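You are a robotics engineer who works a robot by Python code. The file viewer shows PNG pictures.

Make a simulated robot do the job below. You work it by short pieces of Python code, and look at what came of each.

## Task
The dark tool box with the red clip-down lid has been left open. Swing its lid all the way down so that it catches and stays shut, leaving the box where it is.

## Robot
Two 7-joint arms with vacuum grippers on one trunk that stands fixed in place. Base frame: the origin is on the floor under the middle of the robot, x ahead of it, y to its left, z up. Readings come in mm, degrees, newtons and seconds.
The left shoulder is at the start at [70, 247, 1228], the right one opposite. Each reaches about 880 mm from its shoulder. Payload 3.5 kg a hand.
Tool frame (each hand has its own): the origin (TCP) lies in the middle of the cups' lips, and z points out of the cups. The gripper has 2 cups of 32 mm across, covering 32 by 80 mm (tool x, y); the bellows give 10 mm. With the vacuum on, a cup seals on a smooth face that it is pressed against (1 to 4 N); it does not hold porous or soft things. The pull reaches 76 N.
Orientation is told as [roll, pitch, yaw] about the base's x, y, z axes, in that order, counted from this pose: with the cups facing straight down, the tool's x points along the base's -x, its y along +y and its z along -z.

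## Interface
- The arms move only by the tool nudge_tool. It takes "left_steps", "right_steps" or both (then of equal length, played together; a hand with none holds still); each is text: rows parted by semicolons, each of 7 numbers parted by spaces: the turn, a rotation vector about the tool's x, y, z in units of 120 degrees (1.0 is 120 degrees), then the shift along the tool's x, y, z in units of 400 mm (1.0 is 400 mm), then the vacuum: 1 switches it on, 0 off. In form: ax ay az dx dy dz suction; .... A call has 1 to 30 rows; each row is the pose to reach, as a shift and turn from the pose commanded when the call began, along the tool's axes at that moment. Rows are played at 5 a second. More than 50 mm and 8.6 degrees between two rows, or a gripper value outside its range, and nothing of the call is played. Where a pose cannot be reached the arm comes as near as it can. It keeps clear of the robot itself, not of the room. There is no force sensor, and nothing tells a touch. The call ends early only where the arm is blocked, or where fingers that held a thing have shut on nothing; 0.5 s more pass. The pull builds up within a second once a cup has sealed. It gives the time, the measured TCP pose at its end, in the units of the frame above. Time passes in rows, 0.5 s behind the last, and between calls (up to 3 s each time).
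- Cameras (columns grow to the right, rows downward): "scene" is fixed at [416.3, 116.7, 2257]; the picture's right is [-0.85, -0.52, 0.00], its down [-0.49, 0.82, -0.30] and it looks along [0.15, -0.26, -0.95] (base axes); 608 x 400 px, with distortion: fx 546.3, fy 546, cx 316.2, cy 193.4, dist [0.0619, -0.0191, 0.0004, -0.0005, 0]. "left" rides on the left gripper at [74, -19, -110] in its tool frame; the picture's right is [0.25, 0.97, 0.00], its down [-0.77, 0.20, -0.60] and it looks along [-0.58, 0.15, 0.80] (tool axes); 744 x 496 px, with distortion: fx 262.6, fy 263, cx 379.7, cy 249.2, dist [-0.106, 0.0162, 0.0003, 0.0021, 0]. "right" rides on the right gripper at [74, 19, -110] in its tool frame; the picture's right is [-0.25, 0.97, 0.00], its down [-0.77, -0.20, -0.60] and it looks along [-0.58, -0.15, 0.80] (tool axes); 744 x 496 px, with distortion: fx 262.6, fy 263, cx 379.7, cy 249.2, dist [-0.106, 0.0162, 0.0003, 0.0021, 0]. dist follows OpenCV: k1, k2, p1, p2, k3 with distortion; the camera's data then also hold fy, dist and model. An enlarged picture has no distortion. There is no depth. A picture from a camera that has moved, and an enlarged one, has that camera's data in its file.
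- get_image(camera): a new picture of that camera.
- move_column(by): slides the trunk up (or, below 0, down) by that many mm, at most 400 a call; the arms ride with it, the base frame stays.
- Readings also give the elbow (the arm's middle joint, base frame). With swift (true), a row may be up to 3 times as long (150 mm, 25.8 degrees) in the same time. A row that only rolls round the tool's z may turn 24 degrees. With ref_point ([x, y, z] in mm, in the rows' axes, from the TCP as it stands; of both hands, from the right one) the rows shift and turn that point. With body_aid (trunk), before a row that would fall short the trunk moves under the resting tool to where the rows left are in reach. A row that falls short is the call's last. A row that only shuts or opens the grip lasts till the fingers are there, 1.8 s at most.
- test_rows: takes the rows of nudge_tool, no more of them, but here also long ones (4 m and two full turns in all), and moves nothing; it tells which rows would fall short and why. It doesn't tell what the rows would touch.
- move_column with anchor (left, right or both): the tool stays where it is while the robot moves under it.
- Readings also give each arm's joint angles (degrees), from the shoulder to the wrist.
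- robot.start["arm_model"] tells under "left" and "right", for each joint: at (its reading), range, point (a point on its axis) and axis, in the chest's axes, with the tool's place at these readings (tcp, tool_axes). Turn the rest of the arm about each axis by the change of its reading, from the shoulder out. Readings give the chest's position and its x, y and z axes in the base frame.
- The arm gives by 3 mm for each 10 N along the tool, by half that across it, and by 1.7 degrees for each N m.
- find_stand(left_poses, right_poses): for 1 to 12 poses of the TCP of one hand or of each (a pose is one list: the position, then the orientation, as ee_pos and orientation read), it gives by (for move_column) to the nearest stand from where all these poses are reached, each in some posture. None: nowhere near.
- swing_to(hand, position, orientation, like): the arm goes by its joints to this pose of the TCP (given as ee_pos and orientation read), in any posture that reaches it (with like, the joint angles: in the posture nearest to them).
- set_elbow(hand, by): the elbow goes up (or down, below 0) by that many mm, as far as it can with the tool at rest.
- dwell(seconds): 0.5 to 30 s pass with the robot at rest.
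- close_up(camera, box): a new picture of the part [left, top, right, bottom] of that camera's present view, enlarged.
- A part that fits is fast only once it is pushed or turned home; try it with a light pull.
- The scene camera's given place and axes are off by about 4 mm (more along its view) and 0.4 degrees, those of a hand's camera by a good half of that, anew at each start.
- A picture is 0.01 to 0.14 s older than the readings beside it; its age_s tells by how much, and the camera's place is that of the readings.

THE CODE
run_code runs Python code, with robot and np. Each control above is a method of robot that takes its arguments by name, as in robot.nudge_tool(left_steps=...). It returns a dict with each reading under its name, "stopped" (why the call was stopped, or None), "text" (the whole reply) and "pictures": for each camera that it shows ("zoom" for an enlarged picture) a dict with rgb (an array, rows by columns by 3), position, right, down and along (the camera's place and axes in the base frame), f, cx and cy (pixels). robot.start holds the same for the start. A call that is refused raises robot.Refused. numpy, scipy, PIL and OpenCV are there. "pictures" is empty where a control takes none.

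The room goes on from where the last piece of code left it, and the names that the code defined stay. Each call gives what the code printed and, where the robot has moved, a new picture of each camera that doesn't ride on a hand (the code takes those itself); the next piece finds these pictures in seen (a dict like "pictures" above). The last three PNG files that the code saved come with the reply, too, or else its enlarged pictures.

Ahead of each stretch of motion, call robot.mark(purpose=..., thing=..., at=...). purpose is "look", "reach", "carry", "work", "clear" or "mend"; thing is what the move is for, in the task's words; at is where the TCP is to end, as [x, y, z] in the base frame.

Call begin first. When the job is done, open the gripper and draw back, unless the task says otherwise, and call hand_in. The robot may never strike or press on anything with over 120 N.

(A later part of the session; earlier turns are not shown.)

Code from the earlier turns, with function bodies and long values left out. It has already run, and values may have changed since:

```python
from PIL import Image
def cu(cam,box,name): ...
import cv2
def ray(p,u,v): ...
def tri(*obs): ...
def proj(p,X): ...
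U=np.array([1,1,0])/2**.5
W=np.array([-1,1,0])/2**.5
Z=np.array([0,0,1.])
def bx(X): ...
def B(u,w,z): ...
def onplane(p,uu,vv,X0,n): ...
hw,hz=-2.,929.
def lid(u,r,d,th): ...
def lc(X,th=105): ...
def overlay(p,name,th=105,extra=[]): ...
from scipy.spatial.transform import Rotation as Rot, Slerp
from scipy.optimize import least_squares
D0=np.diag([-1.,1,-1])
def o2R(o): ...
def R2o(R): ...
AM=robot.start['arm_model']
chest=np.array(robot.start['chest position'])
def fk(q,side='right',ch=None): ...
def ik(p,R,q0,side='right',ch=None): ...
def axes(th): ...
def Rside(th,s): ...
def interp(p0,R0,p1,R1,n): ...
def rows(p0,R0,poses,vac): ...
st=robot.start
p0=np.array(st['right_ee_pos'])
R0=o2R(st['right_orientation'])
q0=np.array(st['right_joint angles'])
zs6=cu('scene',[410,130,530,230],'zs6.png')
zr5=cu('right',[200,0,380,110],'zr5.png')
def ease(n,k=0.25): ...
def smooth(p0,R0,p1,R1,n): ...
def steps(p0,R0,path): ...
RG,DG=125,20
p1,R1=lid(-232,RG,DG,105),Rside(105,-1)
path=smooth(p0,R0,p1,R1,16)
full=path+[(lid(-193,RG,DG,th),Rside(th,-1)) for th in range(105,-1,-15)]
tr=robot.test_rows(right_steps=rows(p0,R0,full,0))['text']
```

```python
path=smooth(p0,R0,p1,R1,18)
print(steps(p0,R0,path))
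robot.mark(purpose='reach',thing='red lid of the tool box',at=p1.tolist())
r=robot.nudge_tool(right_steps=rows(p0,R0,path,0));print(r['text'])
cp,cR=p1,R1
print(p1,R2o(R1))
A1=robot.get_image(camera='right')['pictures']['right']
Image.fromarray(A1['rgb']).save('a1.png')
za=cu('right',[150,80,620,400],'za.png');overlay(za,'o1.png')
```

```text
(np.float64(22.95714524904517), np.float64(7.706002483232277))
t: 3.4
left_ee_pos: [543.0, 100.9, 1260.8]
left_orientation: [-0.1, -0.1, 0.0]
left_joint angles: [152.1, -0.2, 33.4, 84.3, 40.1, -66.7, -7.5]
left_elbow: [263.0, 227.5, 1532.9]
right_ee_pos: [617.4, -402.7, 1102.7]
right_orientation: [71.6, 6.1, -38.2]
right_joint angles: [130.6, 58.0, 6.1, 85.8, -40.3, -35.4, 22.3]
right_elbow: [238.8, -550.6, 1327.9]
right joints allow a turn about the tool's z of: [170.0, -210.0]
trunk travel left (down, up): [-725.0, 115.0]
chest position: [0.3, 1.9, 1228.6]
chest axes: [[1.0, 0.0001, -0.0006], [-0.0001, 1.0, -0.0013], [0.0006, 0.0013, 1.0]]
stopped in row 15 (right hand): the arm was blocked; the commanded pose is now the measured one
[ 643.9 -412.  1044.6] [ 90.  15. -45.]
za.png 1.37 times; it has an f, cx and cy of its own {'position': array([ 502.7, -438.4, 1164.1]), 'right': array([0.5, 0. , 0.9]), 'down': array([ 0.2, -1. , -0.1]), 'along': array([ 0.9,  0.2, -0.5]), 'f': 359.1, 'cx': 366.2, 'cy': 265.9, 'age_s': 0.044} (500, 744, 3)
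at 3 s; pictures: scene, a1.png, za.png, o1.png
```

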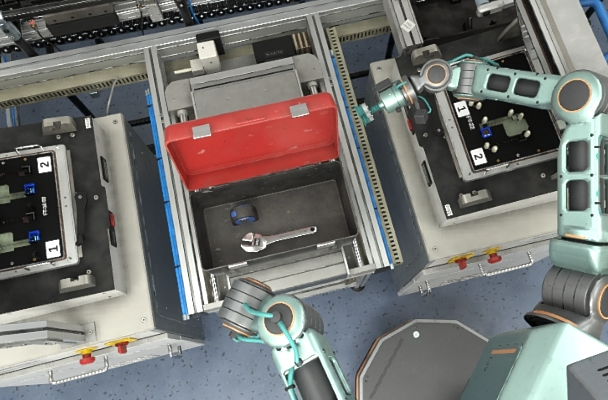

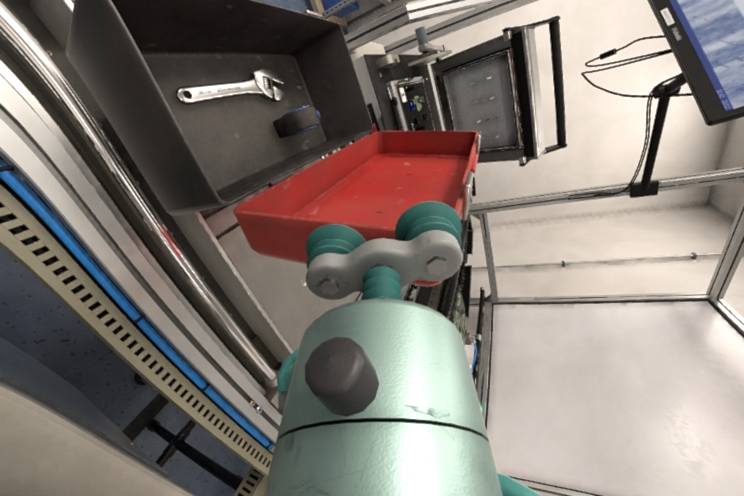

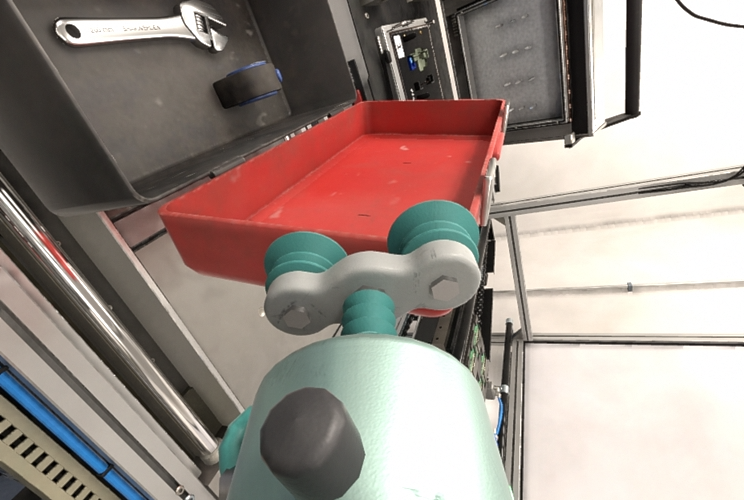

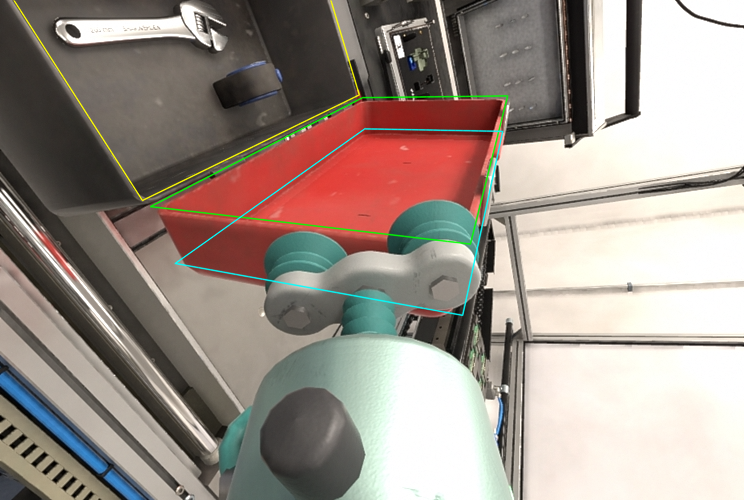

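```python
zs8=cu('scene',[420,0,608,180],'zs8.png')
zr6=cu('right',[380,0,600,190],'zr6.png')
Image.fromarray(robot.start['pictures']['scene']['rgb'][0:260,420:608]).resize((752,1040),Image.LANCZOS).save('s0.png')
q=np.array(r['right_joint angles']);pp,RR,pts=fk(q)
print(pp,[bx(x) for x in pts])
print(proj(seen['scene'],pts))
for i,(p,R) in enumerate(path): print(i+1,p,R2o(R))
```

```text
zs8.png 2.22 times; it has an f, cx and cy of its own {'position': array([ 416.3,  116.7, 2257. ]), 'right': array([-0.9, -0.5,  0. ]), 'down': array([-0.5,  0.8, -0.3]), 'along': array([ 0.2, -0.3, -1. ]), 'f': 1213.7, 'cx': -96.0, 'cy': 426.1, 'age_s': 0.052} (397, 608, 3)
zr6.png 2.14 times; it has an f, cx and cy of its own {'position': array([ 502.7, -438.4, 1164.1]), 'right': array([0.5, 0. , 0.9]), 'down': array([ 0.2, -1. , -0.1]), 'along': array([ 0.9,  0.2, -0.5]), 'f': 561.1, 'cx': 96.2, 'cy': 627.2, 'age_s': 0.044} (500, 744, 3)
[ 616.6 -404.4 1104.1] [array([-469.7,  520.1, 1229. ]), array([-521. ,  468.8, 1229. ]), array([-554.8,  374. , 1266. ]), array([-616.5,  138.5, 1330.7]), array([-494.1,  -23.6, 1171.6]), array([-424.3,  -56.5, 1163.6]), array([-372.6,  -48.5, 1146.3])]
[[563.4 326.7]
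 [579.3 292.2]
 [586.1 234.5]
 [585.6  98.2]
 [470.6  79.8]
 [435.   75.6]
 [412.5  87.5]]
1 [ 510.1 -379.7 1320.8] [ 0.8 -0.1 -0.3]
2 [ 513.4 -380.5 1314. ] [ 3.1 -0.7 -1.5]
3 [ 519.  -381.8 1302.6] [ 6.8 -1.5 -3.4]
4 [ 526.7 -383.7 1286.6] [12.1 -2.4 -6.3]
5 [ 536.6 -386.1 1266. ] [ 18.9  -3.2 -10.1]
6 [ 546.6 -388.5 1245.5] [ 25.8  -3.6 -14. ]
7 [ 556.5 -390.9 1224.9] [ 32.7  -3.5 -17.9]
8 [ 566.5 -393.3 1204.4] [ 39.6  -2.9 -21.7]
9 [ 576.5 -395.7 1183.8] [ 46.4  -1.9 -25.5]
10 [ 586.4 -398.1 1163.3] [ 53.1  -0.4 -29.1]
11 [ 596.4 -400.5 1142.7] [ 59.7   1.5 -32.5]
12 [ 606.3 -402.9 1122.2] [ 66.3   3.7 -35.6]
13 [ 616.3 -405.3 1101.6] [ 72.7   6.3 -38.5]
14 [ 626.2 -407.7 1081.1] [ 79.    9.2 -41.2]
15 [ 634.  -409.6 1065.1] [ 83.8  11.7 -43. ]
16 [ 639.5 -410.9 1053.7] [ 87.3  13.5 -44.1]
17 [ 642.8 -411.7 1046.8] [ 89.3  14.6 -44.8]
18 [ 643.9 -412.  1044.6] [ 90.  15. -45.]
at 3 s; pictures: zs8.png, zr6.png, s0.png
```

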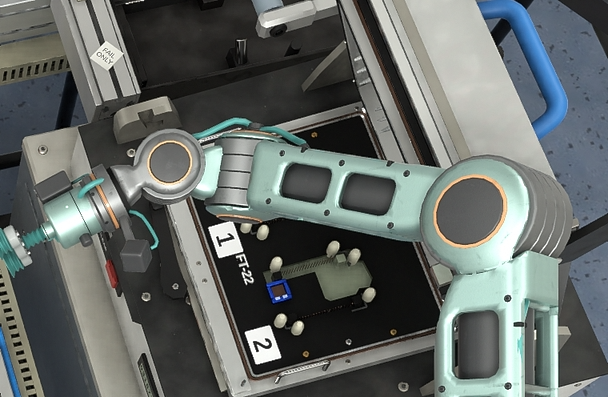

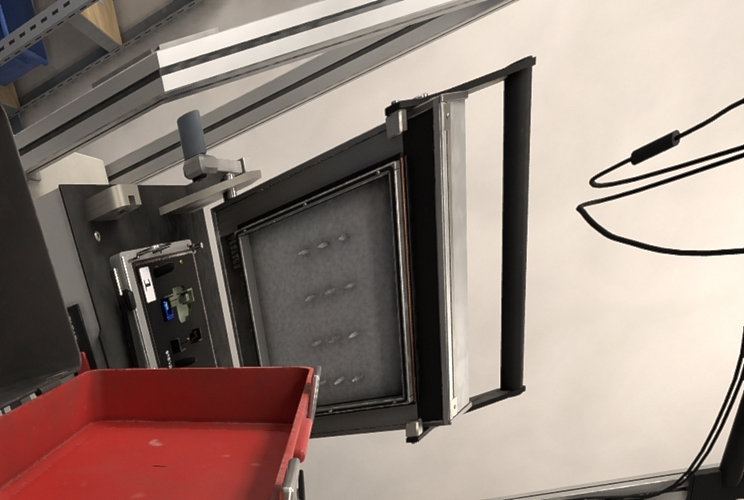

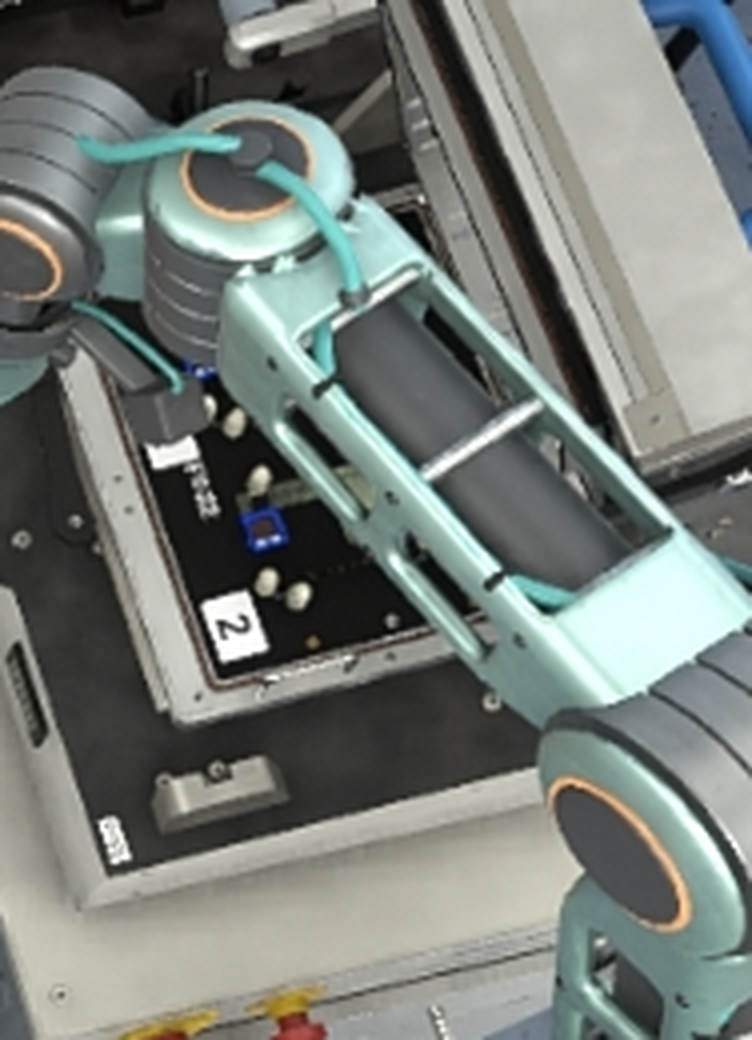

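```python
S0=robot.start['pictures']['scene'];RS=robot.start['pictures']['right'];LS=robot.start['pictures']['left']
for zz in (1150,1200,1250,1280,1300):
    print(zz,bx(onplane(S0,580,117,B(0,0,zz),Z)),bx(onplane(zs8,395,0,B(0,0,zz),Z)),bx(onplane(zs8,474,0,B(0,0,zz),Z)))
Image.fromarray(RS['rgb'][0:300,0:220]).resize((880,1200),Image.LANCZOS).save('s0.png')
zs9=cu('scene',[490,0,608,85],'zs9.png')
zs10=cu('scene',[530,70,608,200],'zs10.png')
```

```text
1150 [-704.5  111.3 1150. ] [-727.6 -196.  1150. ] [-810.  -175.8 1150. ]
1200 [-673.5  128.  1200. ] [-695.6 -165.4 1200. ] [-774.3 -146.1 1200. ]
1250 [-642.6  144.7 1250. ] [-663.6 -134.8 1250. ] [-738.6 -116.5 1250. ]
1280 [-624.   154.7 1280. ] [-644.4 -116.5 1280. ] [-717.1  -98.7 1280. ]
1300 [-611.6  161.4 1300. ] [-631.6 -104.2 1300. ] [-702.8  -86.8 1300. ]
zs9.png 4.70 times; it has an f, cx and cy of its own {'position': array([ 416.3,  116.7, 2257. ]), 'right': array([-0.9, -0.5,  0. ]), 'down': array([-0.5,  0.8, -0.3]), 'along': array([ 0.2, -0.3, -1. ]), 'f': 2566.3, 'cx': -773.9, 'cy': 898.1, 'age_s': 0.052} (397, 608, 3)
zs10.png 3.08 times; it has an f, cx and cy of its own {'position': array([ 416.3,  116.7, 2257. ]), 'right': array([-0.9, -0.5,  0. ]), 'down': array([-0.5,  0.8, -0.3]), 'along': array([ 0.2, -0.3, -1. ]), 'f': 1684.8, 'cx': -369.3, 'cy': 376.6, 'age_s': 0.052} (397, 608, 3)
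at 3 s; pictures: s0.png, zs9.png, zs10.png
```

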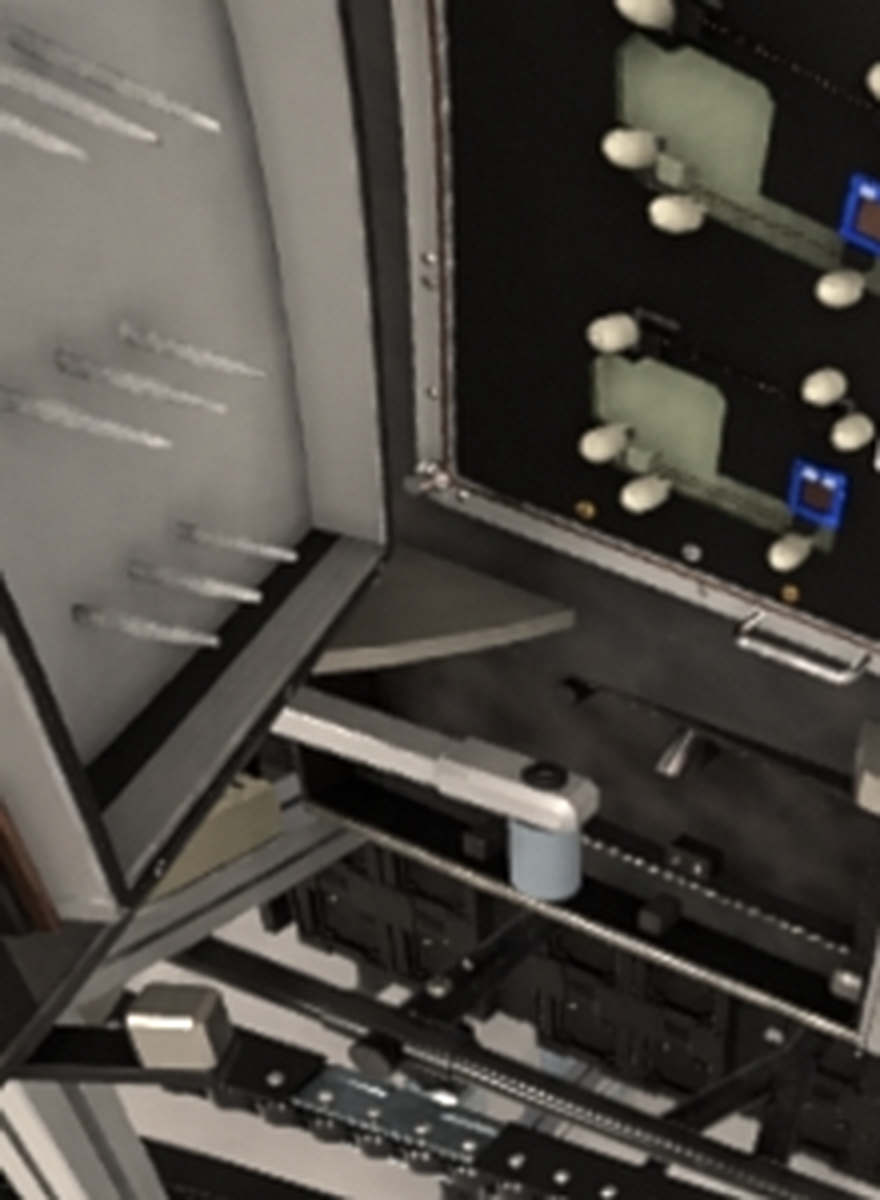

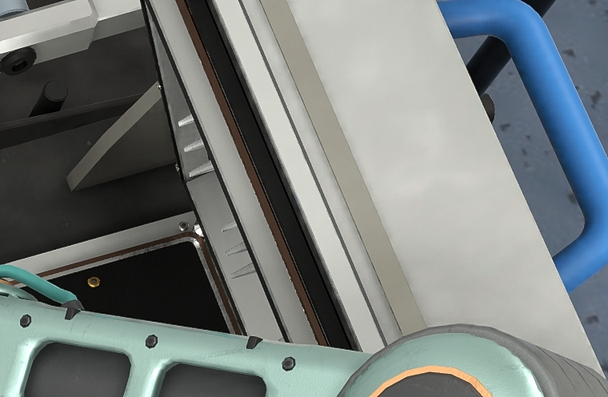

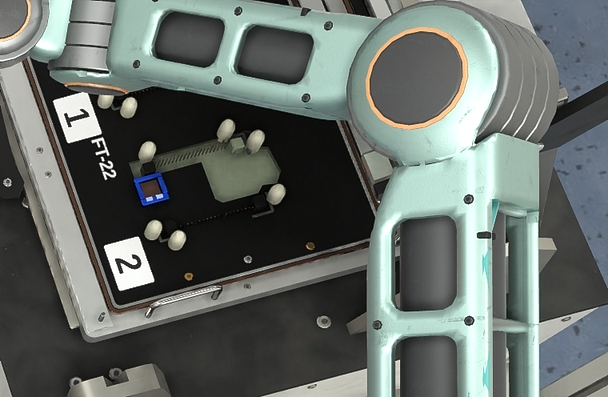

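```python
for a,b in [((296,555),(187,168)),((262,597),(184,147)),((218,641),(179,123)),((265,374),(231,277)),((226,409),(226,253)),((168,442),(222,229)),((573,610),(69,180)),((545,775),(17,62)),((585,510),(94,283))]:
    X,e=tri((RS,a[0]/4-.375,a[1]/4-.375),(zs9,*b));print(bx(X),e)
def edge_hit(pA,a,pB,b1,b2):
    o,d1=ray(pB,*b1);_,d2=ray(pB,*b2);return onplane(pA,*a,o,np.cross(d1,d2))
print('inner frame top',bx(edge_hit(RS,(31,225.5),zs9,(141,0),(275,335))))
print('gasket',bx(edge_hit(RS,(11,232),zs9,(181,0),(320,340))))
print('block',bx(onplane(RS,44,256,B(0,-270,0),W)))
print('block near',[bx(onplane(zs10,377,165,B(0,w,0),W)) for w in (150,165,180)])
print(r['right_joint angles'])
```

```text
[-692.6 -147.2 1083.8] [0.9 0.9]
[-677.5 -144.7 1113.6] [2.4 2.4]
[-661.5 -141.2 1145.1] [2.5 2.5]
[-689.9  -79.9 1087.9] [2.2 2.2]
[-677.3  -81.2 1113.7] [2.3 2.3]
[-662.1  -78.9 1144.8] [2.1 2.1]
[-742.1 -272.5  867.3] [1.4 1.4]
[-679.7 -295.8  976.9] [3.5 3.5]
[-713.4 -184.3  903.9] [3.4 3.4]
inner frame top [-628.4 -186.5 1215.1]
gasket [-641.6 -197.6 1224.1]
block [-650.9 -270.  1196. ]
block near [array([-601.2,  150. , 1249.8]), array([-574.8,  165. , 1295.4]), array([-548.4,  180. , 1341. ])]
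[130.6, 58.0, 6.1, 85.8, -40.3, -35.4, 22.3]
at 3 s; pictures: none, as the robot has not moved
```

```python
a=S0['rgb'][0:60,520:608].astype(np.float32).mean(2);b=seen['scene']['rgb'][0:60,520:608].astype(np.float32).mean(2)
print('cover shift px',cv2.phaseCorrelate(a,b))
qn=np.array(r['right_joint angles']);pc,Rc,_=fk(qn)
def ik_el(p,R,q0,ez,ch=None):
    lo,hi=np.array(AM['right']['range']).T
    def f(q):
        pp,RR,pts=fk(q,'right',ch)
        return np.r_[pp-p,300*Rot.from_matrix(RR@R.T).as_rotvec(),0.3*(pts[3][2]-ez),0.01*(q-q0)]
    s=least_squares(f,np.clip(q0,lo+2.1,hi-2.1),bounds=(lo+2,hi-2));return s.x
def sim(q,path,ch=None,show=True):
    out=[]
    for p,R in path:
        q,e=ik(p,R,q,ch=ch);pts=fk(q,ch=ch)[2];out.append(q)
        if show: print('  ',q,round(e,1),'elb',bx(pts[3]),'j5',bx(pts[4]))
    return out
q=qn
for by in (10,20,30,40,50,60):
    q=ik_el(pc,Rc,q,fk(qn)[2][3][2]+by);print(by,q,bx(fk(q)[2][3]))
    if by in(30,40,60):
        sim(q,interp(pc,Rc,p1,R1,3)+[(lid(-193,RG,DG,th),Rside(th,-1)) for th in range(105,-1,-15)])
```

```text
cover shift px ((-0.3970471783486218, 0.4597420924753024), 0.768177321045487)
10 [130.2  54.1   0.3  84.5 -48.7 -32.9  26.9] [-597.8  136.8 1340.6]
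20 [128.5  48.5  -7.3  82.2 -59.9 -28.4  32.8] [-568.9  134.9 1350.6]
30 [125.   40.6 -17.9  78.7 -74.3 -20.   40. ] [-524.7  133.8 1356.8]
   [118.   44.1 -11.5  75.8 -76.  -16.   40.9] 0.0 elb [-532.2  122.3 1320.7] j5 [-502.9  -46.9 1128.3]
   [109.8  46.6  -4.2  72.1 -78.3 -11.8  42.3] 0.0 elb [-535.7  114.6 1282.6] j5 [-502.4  -46.5 1083.9]
   [100.4  47.7   3.7  67.2 -81.   -7.2  44.5] 0.0 elb [-534.7  110.7 1242.2] j5 [-499.1  -45.2 1039.8]
   [ 98.9  44.    6.5  65.1 -78.2  -4.8  45.8] 0.0 elb [-510.2  110.5 1238.5] j5 [-460.4  -48.1 1041.2]
   [105.5  42.5  -0.4  76.7 -79.5  -1.1  24.5] 0.0 elb [-506.7  112.8 1269.3] j5 [-460.7  -20.7 1053.4]
   [108.9  40.6  -5.   86.  -81.5   2.1   3.2] 0.0 elb [-499.5  115.6 1287.1] j5 [-460.6    8.3 1055.8]
   [109.7  40.2  -5.6  93.7 -82.    3.5 -18.7] 0.0 elb [-498.   116.4 1291.2] j5 [-460.5   38.6 1048.1]
   [107.9  40.6  -4.   99.1 -82.    4.2 -40.5] 0.0 elb [-498.3  115.  1282.5] j5 [-460.5   66.6 1032. ]
   [103.8  41.3  -1.  101.7 -82.    4.6 -61.3] 0.0 elb [-498.4  112.6 1262.8] j5 [-460.4   90.1 1008.7]
   [ 97.9  41.9   3.1 101.6 -82.    4.5 -80.5] 0.0 elb [-498.4  111.  1235.2] j5 [-460.4  107.4  980.1]
   [ 91.1  42.1   7.7  98.6 -82.    4.1 -97.6] 0.0 elb [-498.2  111.9 1203.4] j5 [-460.5  117.4  948.3]
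40 [125.2  40.3 -18.3  79.  -74.4 -19.7  39.9] [-523.8  134.4 1358.3]
   [118.   44.  -11.6  75.8 -76.2 -15.9  41. ] 0.0 elb [-531.5  122.3 1320.8] j5 [-503.   -47.1 1128.3]
   [109.8  46.5  -4.4  72.1 -78.4 -11.7  42.4] 0.0 elb [-535.1  114.5 1282.6] j5 [-502.4  -46.7 1083.9]
   [100.4  47.6   3.5  67.1 -81.2  -7.   44.6] 0.0 elb [-534.2  110.7 1242.2] j5 [-499.1  -45.3 1039.9]
   [ 98.9  43.9   6.3  65.  -78.3  -4.6  45.8] 0.0 elb [-509.7  110.5 1238.6] j5 [-460.4  -48.2 1041.3]
   [105.5  42.4  -0.6  76.6 -79.7  -0.9  24.5] 0.0 elb [-506.1  112.8 1269.4] j5 [-460.7  -20.8 1053.5]
   [108.9  40.5  -5.1  86.  -81.7   2.3   3.3] 0.0 elb [-498.9  115.7 1287.2] j5 [-460.6    8.2 1055.8]
   [109.7  40.2  -5.6  93.7 -82.    3.5 -18.7] 0.0 elb [-498.   116.4 1291.2] j5 [-460.5   38.6 1048.1]
   [107.9  40.6  -4.   99.1 -82.    4.2 -40.5] 0.0 elb [-498.3  115.  1282.5] j5 [-460.5   66.6 1032. ]
   [103.8  41.3  -1.  101.7 -82.    4.6 -61.3] 0.0 elb [-498.4  112.6 1262.8] j5 [-460.4   90.1 1008.7]
   [ 97.9  41.9   3.1 101.6 -82.    4.5 -80.5] 0.0 elb [-498.4  111.  1235.2] j5 [-460.4  107.4  980.1]
   [ 91.1  42.1   7.7  98.6 -82.    4.1 -97.6] 0.0 elb [-498.2  111.9 1203.4] j5 [-460.5  117.4  948.3]
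50 [125.5  40.2 -18.6  79.3 -74.3 -19.6  39.8] [-523.6  134.9 1359.7]
60 [125.7  40.  -18.8  79.7 -74.2 -19.4  39.7] [-523.3  135.5 1361.2]
   [118.   43.9 -11.7  75.8 -76.2 -15.8  41. ] 0.0 elb [-531.4  122.3 1320.8] j5 [-503.   -47.1 1128.4]
   [109.8  46.4  -4.4  72.1 -78.5 -11.6  42.4] 0.0 elb [-535.   114.5 1282.6] j5 [-502.4  -46.8 1084. ]
   [100.4  47.6   3.5  67.1 -81.2  -7.   44.6] 0.0 elb [-534.1  110.7 1242.2] j5 [-499.1  -45.4 1039.9]
   [ 98.9  43.9   6.3  65.  -78.3  -4.6  45.9] 0.0 elb [-509.6  110.5 1238.6] j5 [-460.4  -48.3 1041.4]
   [105.5  42.4  -0.6  76.6 -79.7  -0.9  24.6] 0.0 elb [-506.   112.8 1269.4] j5 [-460.7  -20.8 1053.5]
   [108.9  40.5  -5.1  86.  -81.7   2.3   3.3] 0.0 elb [-498.8  115.7 1287.2] j5 [-460.6    8.1 1055.9]
   [109.7  40.2  -5.6  93.7 -82.    3.5 -18.7] 0.0 elb [-498.   116.4 1291.2] j5 [-460.5   38.6 1048.1]
   [107.9  40.6  -4.   99.1 -82.    4.2 -40.5] 0.0 elb [-498.3  115.  1282.5] j5 [-460.5   66.6 1032. ]
   [103.8  41.3  -1.  101.7 -82.    4.6 -61.3] 0.0 elb [-498.4  112.6 1262.8] j5 [-460.4   90.1 1008.7]
   [ 97.9  41.9   3.1 101.6 -82.    4.5 -80.5] 0.0 elb [-498.4  111.  1235.2] j5 [-460.4  107.4  980.1]
   [ 91.1  42.1   7.7  98.6 -82.    4.1 -97.6] 0.0 elb [-498.2  111.9 1203.4] j5 [-460.5  117.4  948.3]
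at 3 s; pictures: none, as the robot has not moved
```

```python
def ecc(a,b):
    M=np.eye(2,3,dtype=np.float32);_,M=cv2.findTransformECC(a.astype(np.float32).mean(2),b.astype(np.float32).mean(2),M,cv2.MOTION_TRANSLATION);return np.round(M[:,2],2).tolist()
S1=seen['scene']
print('cover',ecc(S0['rgb'][0:45,525:580],S1['rgb'][0:45,525:580]),'box',ecc(S0['rgb'][90:260,160:340],S1['rgb'][90:260,160:340]))
# machine axis
a=onplane(zs9,141,0,B(0,0,1215),Z);b=onplane(zs9,275,335,B(0,0,1215),Z);print(bx(a),bx(b))
a=onplane(zs9,181,0,B(0,0,1224),Z);b=onplane(zs9,320,340,B(0,0,1224),Z);print(bx(a),bx(b))
a=onplane(zs9,436,0,B(0,0,1250),Z);b=onplane(zs9,604,372,B(0,0,1250),Z);print(bx(a),bx(b))
ax=(b-a)/np.linalg.norm(b-a)
o1,d1=ray(RS,44,256);o2,d2=ray(zs10,380,163)
s=np.linalg.solve(np.stack([d1,-d2,ax],1),o2-o1);print('blocks',bx(o1+s[0]*d1),bx(o2+s[1]*d2))
for zz in (1150,1180,1210): print('block corner',bx(onplane(zs10,362,158,B(0,0,zz),Z)),bx(onplane(zs10,374,182,B(0,0,zz),Z)))
# elbow size
def jaxes(q,side='right'):
    m=AM[side];R=np.eye(3);out=[]
    for i in range(7):
        a=np.array(m['axis'][i]);out.append(R@a);R=R@Rot.from_rotvec(a*np.radians(q[i]-m['at'][i])).as_matrix()
    return np.array(out)
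e=fk(qn)[2][3];ea=jaxes(qn)[3];print(ea,ea@U,ea@W)
im=zs10['rgb'].copy()
v1=np.cross(ea,Z);v1/=np.linalg.norm(v1);v2=np.cross(ea,v1)
for h in (-55,0,55):
    c=[e+h*ea+44*(np.cos(t)*v1+np.sin(t)*v2) for t in np.linspace(0,2*np.pi,40)]
    cv2.polylines(im,[np.round(proj(zs10,np.array(c))).astype(np.int32)],True,(255,0,255),1);print(h,bx(min(c,key=lambda x:x[2])))
Image.fromarray(im).save('o1.png')
```

```text
cover [-0.8500000238418579, 0.49000000953674316] box [0.0, -0.009999999776482582]
[-628.2 -168.7 1215. ] [-626.2   16.2 1215. ]
[-641.4 -158.6 1224. ] [-639.9   27.5 1224. ]
[-740.1 -114.5 1250. ] [-739.7   83.5 1250. ]
blocks [-623.  -233.6 1217.5] [-622.3  138.5 1217.5]
block corner [-650.4  109.5 1150. ] [-651.9  129.1 1150. ]
block corner [-633.3  119.6 1180. ] [-634.7  138.7 1180. ]
block corner [-616.2  129.6 1210. ] [-617.6  148.2 1210. ]
[0.6 0.5 0.6] 0.7764913490034219 -0.031170071974064236
-55 [-631.5  140.9 1261.9]
0 [-588.8  139.1 1296.5]
55 [-546.1  137.4 1331.1]
at 3 s; pictures: o1.png
```

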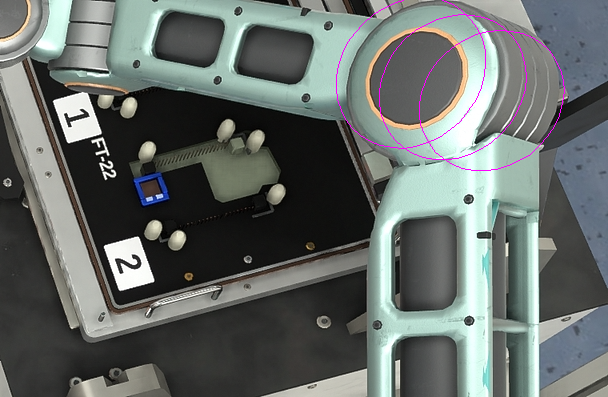

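```python
S2=robot.get_image(camera='scene')['pictures']['scene']
a=S0['rgb'][0:130,480:608];b=S2['rgb'][0:130,480:608]
d=np.clip(np.abs(a.astype(int)-b.astype(int))*4,0,255).astype(np.uint8)
Image.fromarray(np.hstack([a,b,d])).resize((128*3*4,130*4),Image.LANCZOS).save('d.png')
print(ecc(S0['rgb'][0:60,570:608],S2['rgb'][0:60,570:608]),ecc(S0['rgb'][0:22,470:560],S2['rgb'][0:22,470:560]))
```

```text
[-0.800000011920929, 0.6600000262260437] [-0.6800000071525574, 0.23999999463558197]
at 3 s; pictures: d.png
```

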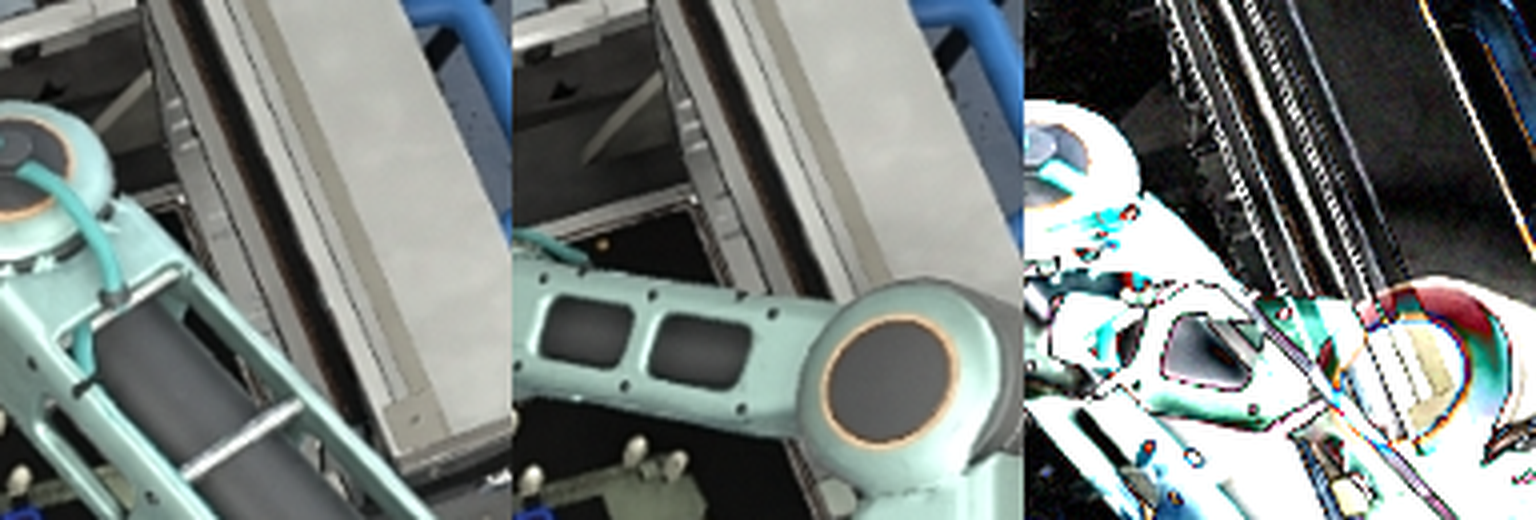

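```python
robot.mark(purpose='mend',thing='right elbow, clear of the neighbouring cover',at=r['right_ee_pos'])
r=robot.set_elbow(hand='right',by=32);print(r['text'])
qn=np.array(r['right_joint angles']);print(bx(r['right_elbow']),bx(fk(qn)[2][3]))
```

```text
t: 4.4
left_ee_pos: [542.9, 99.6, 1263.2]
left_orientation: [0.0, -0.1, 0.1]
left_joint angles: [152.1, -0.1, 33.4, 84.4, 40.2, -66.6, -7.5]
left_elbow: [260.4, 229.1, 1534.9]
right_ee_pos: [616.8, -405.1, 1103.7]
right_orientation: [71.6, 6.0, -38.0]
right_joint angles: [128.6, 49.6, -5.3, 82.5, -57.5, -29.7, 31.6]
right_elbow: [267.4, -520.1, 1346.8]
trunk travel left (down, up): [-725.0, 115.0]
chest position: [-0.1, -1.9, 1229.4]
chest axes: [[1.0, -0.0001, 0.0001], [0.0001, 1.0, 0.0007], [-0.0001, -0.0007, 1.0]]
[-574.7  136.1 1346.8] [-574.2  134.8 1348. ]
at 4 s; pictures: scene
```

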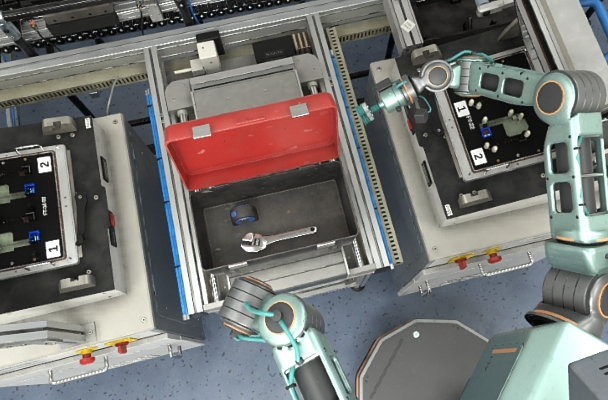

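```python
S2=seen['scene']
print(ecc(S0['rgb'][0:60,570:608],S2['rgb'][0:60,570:608]))
zs11=cu('scene',[520,40,608,170],'zs11.png')
# obstacle points
obs=[B(u,w,z) for w in np.linspace(-240,150,40) for u,z in [(-628,1215),(-625,1235),(-635,1262),(-680,1280),(-720,1295),(-655,1145),(-690,1084)]]
obs+=[B(u,w,z) for w in (125,140,155) for u,z in [(-608,1200),(-605,1228)]]
obs=np.array(obs)
def clear(q,ch=None):
    pts=fk(q,ch=ch)[2];ea=jaxes(q)[3];d=obs-pts[3];h=np.abs(d@ea)-57;rr=np.linalg.norm(d-np.outer(d@ea,ea),axis=1)-46
    c1=np.where((h<0)&(rr<0),np.maximum(h,rr),np.hypot(np.maximum(h,0),np.maximum(rr,0))).min()
    def seg(a,b,R):
        t=np.clip((obs-a)@(b-a)/((b-a)@(b-a)),0,1);return (np.linalg.norm(obs-a-np.outer(t,b-a),axis=1)-R).min()
    return np.array([c1,seg(pts[3],pts[4],48),seg(pts[2],pts[3],55)])
print('at block',clear(np.array([130.6,58,6.1,85.8,-40.3,-35.4,22.3])),'now',clear(qn))
pc,Rc=np.array(r['right_ee_pos']),o2R(r['right_orientation'])
qs=sim(qn,interp(pc,Rc,lid(-210,RG,DG,105),R1,3)+[(lid(-193,RG,DG,th),Rside(th,-1)) for th in range(105,-1,-15)])
print(np.array([clear(q) for q in qs]))
```

```text
[-0.7599999904632568, 0.6700000166893005]
zs11.png 3.08 times; it has an f, cx and cy of its own {'position': array([ 416.3,  116.7, 2257. ]), 'right': array([-0.9, -0.5,  0. ]), 'down': array([-0.5,  0.8, -0.3]), 'along': array([ 0.2, -0.3, -1. ]), 'f': 1684.8, 'cx': -369.3, 'cy': 467.9, 'age_s': 0.048} (397, 608, 3)
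at block [ 0.3  8.6 13. ] now [34.3 42.  46.5]
   [119.7  52.2   2.2  79.4 -60.6 -25.4  33.4] 0.0 elb [-573.9  123.8 1311. ] j5 [-493.3  -35.5 1124.8]
   [109.3  53.   10.4  75.3 -64.6 -20.5  35.8] 0.0 elb [-566.7  115.9 1272.7] j5 [-485.5  -35.7 1080.5]
   [ 98.4  52.2  18.6  70.  -69.2 -15.3  39. ] 0.0 elb [-554.5  111.8 1232.9] j5 [-474.9  -34.9 1036.2]
   [ 97.5  50.4  19.9  68.8 -68.2 -14.1  39.5] 0.0 elb [-542.7  110.9 1230.9] j5 [-458.3  -36.3 1036.7]
   [104.9  50.1  12.2  79.8 -68.6  -9.8  19.1] 0.0 elb [-546.3  112.5 1259.8] j5 [-459.5   -9.4 1049.7]
   [109.1  49.    6.7  88.8 -70.   -5.9  -1.4] 0.0 elb [-544.2  114.3 1277.5] j5 [-460.3   18.8 1053. ]
   [110.1  47.4   3.3  95.7 -72.3  -2.4 -21.9] 0.0 elb [-537.2  114.8 1283.4] j5 [-460.6   46.4 1046.8]
   [108.1  45.7   2.  100.3 -75.2   0.5 -42.4] 0.0 elb [-526.4  113.6 1277.4] j5 [-460.7   71.6 1031.5]
   [103.8  44.    2.1 102.3 -78.4   2.7 -62.2] 0.0 elb [-513.2  111.7 1260.5] j5 [-460.6   92.6 1008.7]
   [ 97.9  42.    3.3 101.6 -81.8   4.4 -80.6] 0.0 elb [-499.4  110.9 1235.1] j5 [-460.4  107.6  980.1]
   [ 91.1  42.1   7.7  98.6 -82.    4.1 -97.6] 0.0 elb [-498.2  111.9 1203.4] j5 [-460.5  117.4  948.3]
[[17.2 25.6 23.1]
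 [-2.7  9.4  4. ]
 [-8.4  4.4 -3.4]
 [ 1.1 15.9  7.9]
 [ 9.9 19.9 12.1]
 [17.5 28.7 22.5]
 [24.4 35.6 30.7]
 [31.  42.1 35.8]
 [37.8 49.5 40.3]
 [45.9 58.8 47.8]
 [43.8 62.4 50.3]]
at 4 s; pictures: zs11.png
```

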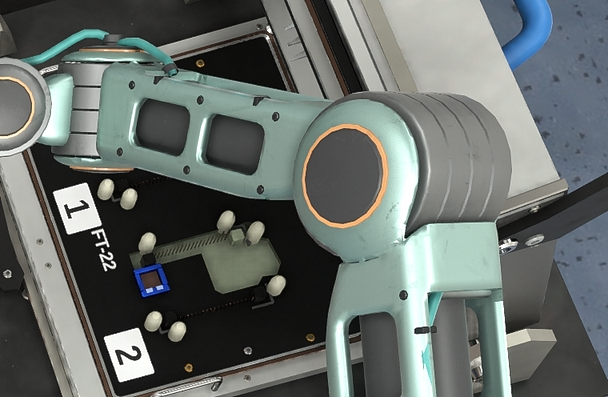

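```python
robot.mark(purpose='mend',thing='right elbow, clear of the neighbouring cover',at=r['right_ee_pos'])
try:
    r=robot.set_elbow(hand='right',by=15);print(r['text'])
except robot.Refused as ex: print('refused',ex)
qn=np.array(r['right_joint angles']);print(bx(r['right_elbow']),bx(fk(qn)[2][3]))
pc,Rc=np.array(r['right_ee_pos']),o2R(r['right_orientation'])
qs=sim(qn,interp(pc,Rc,lid(-210,RG,DG,105),R1,3)+[(lid(-193,RG,DG,th),Rside(th,-1)) for th in range(105,-1,-15)])
print(np.array([clear(q) for q in qs]))
```

```text
t: 5.0
left_ee_pos: [543.3, 99.9, 1262.9]
left_orientation: [0.0, -0.1, 0.0]
left_joint angles: [152.1, -0.2, 33.3, 84.2, 40.2, -66.8, -7.6]
left_elbow: [261.0, 231.3, 1529.5]
right_ee_pos: [617.0, -405.0, 1103.8]
right_orientation: [71.6, 5.9, -38.1]
right_joint angles: [128.4, 48.0, -7.7, 81.9, -60.6, -28.2, 33.4]
right_elbow: [274.8, -513.4, 1346.2]
trunk travel left (down, up): [-725.0, 115.0]
chest position: [0.7, 0.5, 1228.0]
chest axes: [[1.0, 0.0001, -0.0003], [-0.0001, 1.0, 0.0002], [0.0003, -0.0002, 1.0]]
[-564.7  135.6 1346.2] [-566.3  134.9 1351.5]
   [119.5  50.6  -0.2  78.8 -63.3 -23.8  34.9] 0.0 elb [-565.9  123.3 1313.7] j5 [-493.8  -37.4 1125.2]
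   [109.5  51.6   8.   74.7 -66.9 -18.9  37.1] 0.0 elb [-559.8  115.3 1275. ] j5 [-486.   -37.7 1080.9]
   [ 98.7  51.1  16.2  69.3 -71.1 -13.7  40.2] 0.0 elb [-548.7  111.4 1234.7] j5 [-475.4  -36.9 1036.7]
   [ 97.9  49.3  17.4  68.2 -70.1 -12.6  40.7] 0.0 elb [-537.1  110.6 1232.7] j5 [-458.8  -38.3 1037.2]
   [105.2  48.8   9.9  79.3 -70.6  -8.4  20.1] 0.0 elb [-539.3  112.2 1262.1] j5 [-459.8  -11.3 1050.1]
   [109.2  47.5   4.5  88.3 -72.1  -4.5  -0.5] 0.0 elb [-536.2  114.2 1280. ] j5 [-460.4   17.  1053.4]
   [110.1  45.8   1.3  95.2 -74.4  -1.2 -21.1] 0.0 elb [-528.6  114.8 1285.7] j5 [-460.6   44.8 1047. ]
   [108.1  44.2   0.1  99.9 -77.3   1.6 -41.7] 0.0 elb [-517.8  113.8 1279.4] j5 [-460.6   70.1 1031.6]
   [103.8  42.5   0.4 102.  -80.4   3.7 -61.7] 0.0 elb [-504.9  112.1 1261.9] j5 [-460.5   91.2 1008.7]
   [ 97.9  41.9   3.1 101.6 -82.    4.5 -80.5] 0.0 elb [-498.4  111.  1235.2] j5 [-460.4  107.4  980.1]
   [ 91.1  42.1   7.7  98.6 -82.    4.1 -97.6] 0.0 elb [-498.2  111.9 1203.4] j5 [-460.5  117.4  948.3]
[[21.9 31.5 30.7]
 [ 3.4 15.8 10.2]
 [-1.8 10.3  2.4]
 [ 7.7 21.6 13.5]
 [16.7 27.1 19.1]
 [24.5 36.2 29.6]
 [31.5 43.3 38. ]
 [38.2 49.9 43.3]
 [45.  57.4 47.6]
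 [46.8 59.8 48.7]
 [43.8 62.4 50.3]]
at 5 s; pictures: scene
```

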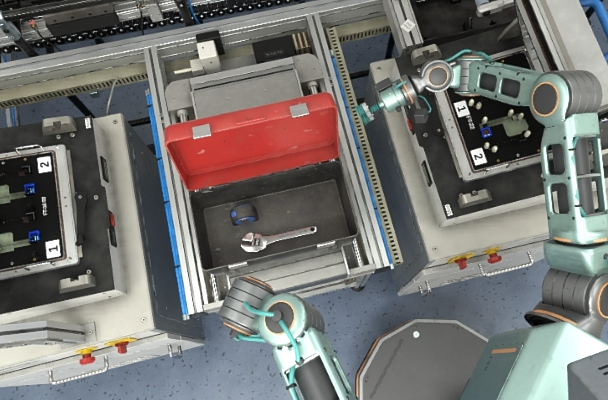

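```python
def ring(c,R,zs,n=16): return np.array([[c[0]+R*np.cos(t),c[1]+R*np.sin(t),z] for z in zs for t in np.arange(n)*2*np.pi/n])
GP={'cup':np.vstack([ring((0,24),16,(0,-3)),ring((0,-24),16,(0,-3))]),
    'bar':np.vstack([ring((0,y),13,(-12,-22,-32)) for y in(-24,0,24)]),
    'body':np.vstack([ring((0,0),25,(-61,-75,-90,-105,-120)),ring((0,0),36,(-130,-150)),ring((36,-2),6,(-72,-88))]),
    'cam':ring((74,19),22,(-95,-110,-135))}
def lidgap(p,R,th):
    out={}
    er,en=axes(th)
    for k,g in GP.items():
        d=g@R.T+p-B(0,hw,hz);c=np.stack([d@U,d@er,d@en],1);best=1e9
        for lo,hi in (((-197,4,0),(198,209,45)),((-180,20,45),(181,193,54))):
            e=np.maximum(np.array(lo)-c,c-np.array(hi));s=np.where(e.max(1)<0,e.max(1),np.linalg.norm(np.maximum(e,0),axis=1));best=min(best,s.min())
        out[k]=round(float(best))
    return out
def Rt(pitch,roll=0):
    a=np.radians(pitch);z=np.cos(a)*U-np.sin(a)*Z;R=np.stack([W,np.cross(z,W),z],1)
    return Rot.from_rotvec(U*np.radians(roll)).as_matrix()@R
def touch(u,rr,th,R,gap=0):
    er,en=axes(th);g=GP['cup']@R.T;return lid(u,rr,54+gap-(g@en).min(),th)
print(lc(pc))
Rb=Rt(38,8);pb=touch(-160,168,105,Rb,14)
ctrl=[pc,lid(-245,178,70,105),lid(-240,174,105,105),pb]
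sl=Slerp([0,1],Rot.from_matrix([Rc,Rb]))
def bez(c,t): return (1-t)**3*c[0]+3*(1-t)**2*t*c[1]+3*(1-t)*t*t*c[2]+t**3*c[3]
ph1=[(bez(ctrl,t),sl(min(t,1)).as_matrix()) for t in ease(9)]
ths=105-ease(18,.2)*(105-8)
def swingpose(th):
    a=(105-th)/97;R=Rt(38+52*min(1,a/.9),8*max(0,1-a/.4));return touch(-160+40*a,168,th,R),R
ph2=[swingpose(t) for t in ths]
qs=sim(qn,ph1+ph2,show=False)
for q,(p,R),th in zip(qs,ph1+ph2,[105]*len(ph1)+list(ths)):
    print(round(th),bx(p),q,round(np.linalg.norm(fk(q)[0]-p),1),clear(q),lidgap(p,R,th))
print(steps(pc,Rc,ph1+ph2))
print(robot.test_rows(right_steps=rows(pc,Rc,ph1+ph2,0))['text'])
```

```text
[-246.1  176.   -18.5]
105 [-246.   -38.  1101.8] [126.8  48.2  -6.5  79.4 -60.5 -29.2  34.6] 0.0 [38.9 47.2 50.3] {'cup': 36, 'bar': 49, 'body': 98, 'cam': 150}
105 [-245.3  -60.8 1096. ] [122.7  48.5  -2.8  72.3 -60.  -32.2  38.2] 0.0 [38.5 47.7 44.6] {'cup': 34, 'bar': 46, 'body': 96, 'cam': 139}
105 [-242.7  -89.2 1088.2] [116.6  48.6   3.1  62.6 -58.9 -36.8  42.8] 0.0 [25.8 45.5 37.8] {'cup': 29, 'bar': 42, 'body': 92, 'cam': 128}
105 [-237.1 -110.7 1081.7] [111.2  47.9   8.9  54.2 -57.  -41.3  46.3] 0.0 [27.9 42.3 32.4] {'cup': 24, 'bar': 36, 'body': 86, 'cam': 117}
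105 [-226.9 -125.3 1076.4] [107.   46.5  13.6  47.6 -54.4 -45.2  48.5] 0.0 [33.6 45.6 35.6] {'cup': 23, 'bar': 33, 'body': 76, 'cam': 103}
105 [-210.9 -133.1 1072.4] [104.7  44.1  16.   43.3 -51.4 -47.4  49.9] 0.0 [44.3 57.8 46.5] {'cup': 23, 'bar': 30, 'body': 61, 'cam': 84}
105 [-187.8 -133.9 1069.9] [104.   40.8  16.1  41.1 -48.2 -47.8  51.2] 0.0 [61.4 76.9 63.1] {'cup': 18, 'bar': 21, 'body': 39, 'cam': 60}
105 [-167.6 -130.7 1069. ] [104.2  38.1  15.3  40.6 -46.  -47.3  52.2] 0.0 [76.1 92.9 76.9] {'cup': 16, 'bar': 18, 'body': 20, 'cam': 43}
105 [-160.  -128.9 1068.9] [104.4  37.1  15.   40.5 -45.2 -47.   52.6] 0.0 [81.6 98.9 81.9] {'cup': 14, 'bar': 16, 'body': 14, 'cam': 37}
104 [-159.6 -112.8 1074.4] [110.7  36.2   8.2  49.6 -44.8 -41.9  51.2] 0.0 [ 90.3 108.6  90.1] {'cup': 0, 'bar': 2, 'body': 5, 'cam': 36}
101 [-158.5 -104.8 1079.8] [114.1  34.8   4.7  53.4 -43.9 -40.5  50.6] 0.0 [100.1 120.6 100.1] {'cup': 0, 'bar': 3, 'body': 4, 'cam': 37}
97 [-156.5  -91.  1087.8] [119.   32.2  -0.1  59.2 -42.1 -38.5  49.6] 0.0 [118.6 142.  117.9] {'cup': 0, 'bar': 3, 'body': 4, 'cam': 37}
90 [-153.8  -73.6 1096.9] [124.   28.4  -4.6  65.2 -39.7 -36.9  48.9] 0.0 [145.2 169.5 141.4] {'cup': 0, 'bar': 4, 'body': 8, 'cam': 40}
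83 [-151.1  -54.5 1104.2] [128.2  24.2  -8.1  70.8 -37.3 -35.6  48.4] 0.0 [173.9 196.2 164.6] {'cup': 0, 'bar': 5, 'body': 13, 'cam': 45}
77 [-148.3  -34.3 1109.3] [131.6  19.7 -10.6  75.9 -34.9 -34.5  48.2] 0.0 [202.5 221.3 186.3] {'cup': 0, 'bar': 6, 'body': 19, 'cam': 51}
70 [-145.5  -13.3 1112. ] [134.4  15.1 -12.3  80.6 -32.5 -33.5  48.3] 0.0 [229.7 244.8 205.7] {'cup': 0, 'bar': 6, 'body': 26, 'cam': 58}
63 [-142.8    8.2 1112. ] [136.4  10.9 -13.1  84.4 -30.4 -33.3  49.1] 0.0 [254.5 265.2 221.5] {'cup': 0, 'bar': 8, 'body': 33, 'cam': 64}
56 [-140.    30.  1109.3] [137.7   7.1 -13.1  87.3 -28.6 -34.   50.5] 0.0 [275.8 282.8 233.5] {'cup': 0, 'bar': 9, 'body': 40, 'cam': 71}
50 [-137.2   51.8 1103.6] [138.5   3.4 -12.8  89.7 -26.8 -34.8  52. ] 0.0 [295.4 299.6 243.6] {'cup': 0, 'bar': 10, 'body': 46, 'cam': 78}
43 [-134.5   73.  1094.7] [138.8  -0.2 -12.1  91.8 -25.1 -35.5  53.5] 0.0 [312.8 315.6 251.7] {'cup': 0, 'bar': 11, 'body': 50, 'cam': 84}
36 [-131.7   93.3 1082.9] [138.5  -3.7 -11.3  93.3 -23.5 -36.4  55.2] 0.0 [328.2 330.9 258.1] {'cup': 0, 'bar': 11, 'body': 53, 'cam': 88}
30 [-128.9  112.1 1068.2] [137.6  -6.9 -10.3  94.1 -21.9 -37.3  56.9] 0.0 [341.5 345.4 263.1] {'cup': 0, 'bar': 12, 'body': 56, 'cam': 92}
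23 [-126.2  128.8 1051. ] [136.1 -10.   -9.3  94.3 -20.4 -38.5  58.7] 0.0 [352.6 359.  267.2] {'cup': 0, 'bar': 12, 'body': 58, 'cam': 95}
16 [-123.5  142.7 1032.6] [134.3 -12.4  -8.5  94.2 -19.  -39.1  60.2] 0.0 [360.4 369.6 270.2] {'cup': 0, 'bar': 12, 'body': 58, 'cam': 96}
12 [-121.5  150.9 1019.2] [133.3 -13.2  -7.9  95.  -18.6 -37.2  60.7] 0.0 [362.6 372.  270.9] {'cup': 0, 'bar': 12, 'body': 59, 'cam': 97}
9 [-120.4  155.2 1010.9] [132.6 -13.6  -7.5  95.4 -18.3 -36.   61. ] 0.0 [363.6 373.3 271.3] {'cup': 0, 'bar': 12, 'body': 60, 'cam': 97}
8 [-120.   156.5 1008.1] [132.3 -13.7  -7.4  95.5 -18.2 -35.7  61. ] 0.0 [363.8 373.7 271.3] {'cup': 0, 'bar': 12, 'body': 60, 'cam': 98}
(np.float64(29.573430546136052), np.float64(4.232774624931365))
every row is in reach
at 5 s; pictures: scene
```

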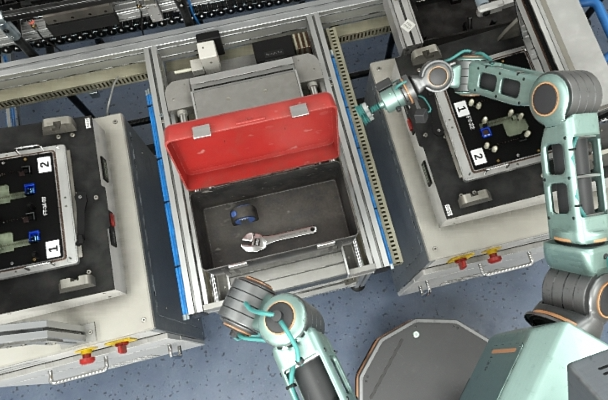

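```python
Rb=Rt(40,7);pb=touch(-160,170,105,Rb,14)
ctrl=[pc,lid(-243,200,60,105),lid(-236,190,105,105),pb]
sl=Slerp([0,1],Rot.from_matrix([Rc,Rb]))
ph1=[(bez(ctrl,t),sl(min(1,1-(1-t)**2.2 if t<1 else 1)).as_matrix()) for t in ease(10)]
qs=sim(qn,ph1,show=False)
cl=np.array([clear(q) for q in qs])
for q,(p,R),c in zip(qs,ph1,cl): print(bx(p),q,c,lidgap(p,R,105))
s=steps(pc,Rc,ph1);print(s)
tr=robot.test_rows(right_steps=rows(pc,Rc,ph1,0))['text'];print(tr)
if cl.min()>37 and s[1]<8.5 and 'every' in tr:
    robot.mark(purpose='reach',thing='red lid of the tool box',at=pb.tolist())
    r=robot.nudge_tool(right_steps=rows(pc,Rc,ph1,0));print(r['text'],pb,R2o(Rb))
    A2=robot.get_image(camera='right')['pictures']['right'];Image.fromarray(A2['rgb']).save('a2.png')
    zz=cu('scene',[250,30,430,190],'z.png')
```

```text
[-245.8  -36.1 1104. ] [128.   47.7  -7.5  80.3 -60.  -29.   34.5] [42.3 49.7 54.3] {'cup': 36, 'bar': 49, 'body': 98, 'cam': 150}
[-244.9  -54.2 1103.9] [126.9  46.8  -6.5  75.8 -58.1 -31.4  37.7] [47.6 57.  58.1] {'cup': 33, 'bar': 45, 'body': 96, 'cam': 141}
[-242.4  -80.8 1102.2] [124.1  45.5  -4.   68.3 -55.5 -35.6  42.2] [54.9 67.4 62.1] {'cup': 29, 'bar': 42, 'body': 92, 'cam': 129}
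[-237.8 -102.5 1098.7] [120.4  44.5  -0.8  61.  -53.2 -39.8  45.7] [53.6 74.  63.3] {'cup': 24, 'bar': 36, 'body': 86, 'cam': 118}
[-230.4 -119.  1093.8] [116.4  43.5   3.   54.3 -51.1 -43.6  48.3] [54.4 74.9 61.5] {'cup': 18, 'bar': 30, 'body': 78, 'cam': 107}
[-219.2 -130.2 1088.1] [112.6  42.2   6.9  48.6 -49.  -46.6  49.9] [59.3 76.4 62.4] {'cup': 20, 'bar': 26, 'body': 67, 'cam': 93}
[-203.3 -135.5 1081.9] [109.3  40.6  10.1  44.3 -47.  -48.4  50.8] [66.2 82.  67.5] {'cup': 20, 'bar': 28, 'body': 52, 'cam': 76}
[-181.8 -134.8 1075.6] [106.9  38.4  12.3  41.8 -45.2 -48.6  51.4] [76.3 92.6 76.6] {'cup': 18, 'bar': 21, 'body': 32, 'cam': 55}
[-165.9 -131.4 1071.9] [105.9  36.8  13.   41.1 -44.2 -47.8  51.7] [ 84.  101.2  83.9] {'cup': 15, 'bar': 18, 'body': 17, 'cam': 42}
[-160.  -129.7 1070.8] [105.7  36.3  13.2  41.  -43.9 -47.4  51.9] [ 87.  104.4  86.6] {'cup': 14, 'bar': 16, 'body': 13, 'cam': 36}
(np.float64(26.72520098464693), np.float64(5.071869563277446))
every row is in reach
t: 7.5
left_ee_pos: [543.0, 100.1, 1262.9]
left_orientation: [0.0, -0.1, 0.0]
left_joint angles: [152.2, -0.2, 33.3, 84.3, 40.2, -66.8, -7.6]
left_elbow: [261.8, 230.0, 1531.9]
right_ee_pos: [749.5, -414.7, 1069.7]
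right_orientation: [50.0, 7.2, -44.9]
right_joint angles: [105.3, 36.3, 13.8, 40.2, -44.0, -48.2, 52.2]
right_elbow: [359.1, -454.5, 1277.1]
right joints allow a turn about the tool's z of: [220.0, -250.0]
trunk travel left (down, up): [-725.0, 115.0]
chest position: [0.6, 0.4, 1228.1]
chest axes: [[1.0, 0.0, -0.0001], [0.0, 1.0, 0.0003], [0.0001, -0.0003, 1.0]] [ 748.6 -414.9 1070.8] [ 50.   7. -45.]
z.png 2.49 times; it has an f, cx and cy of its own {'position': array([ 416.3,  116.7, 2257. ]), 'right': array([-0.9, -0.5,  0. ]), 'down': array([-0.5,  0.8, -0.3]), 'along': array([ 0.2, -0.3, -1. ]), 'f': 1361.1, 'cx': 244.8, 'cy': 405.2, 'age_s': 0.038} (397, 608, 3)
at 7 s; pictures: scene, a2.png, z.png
```

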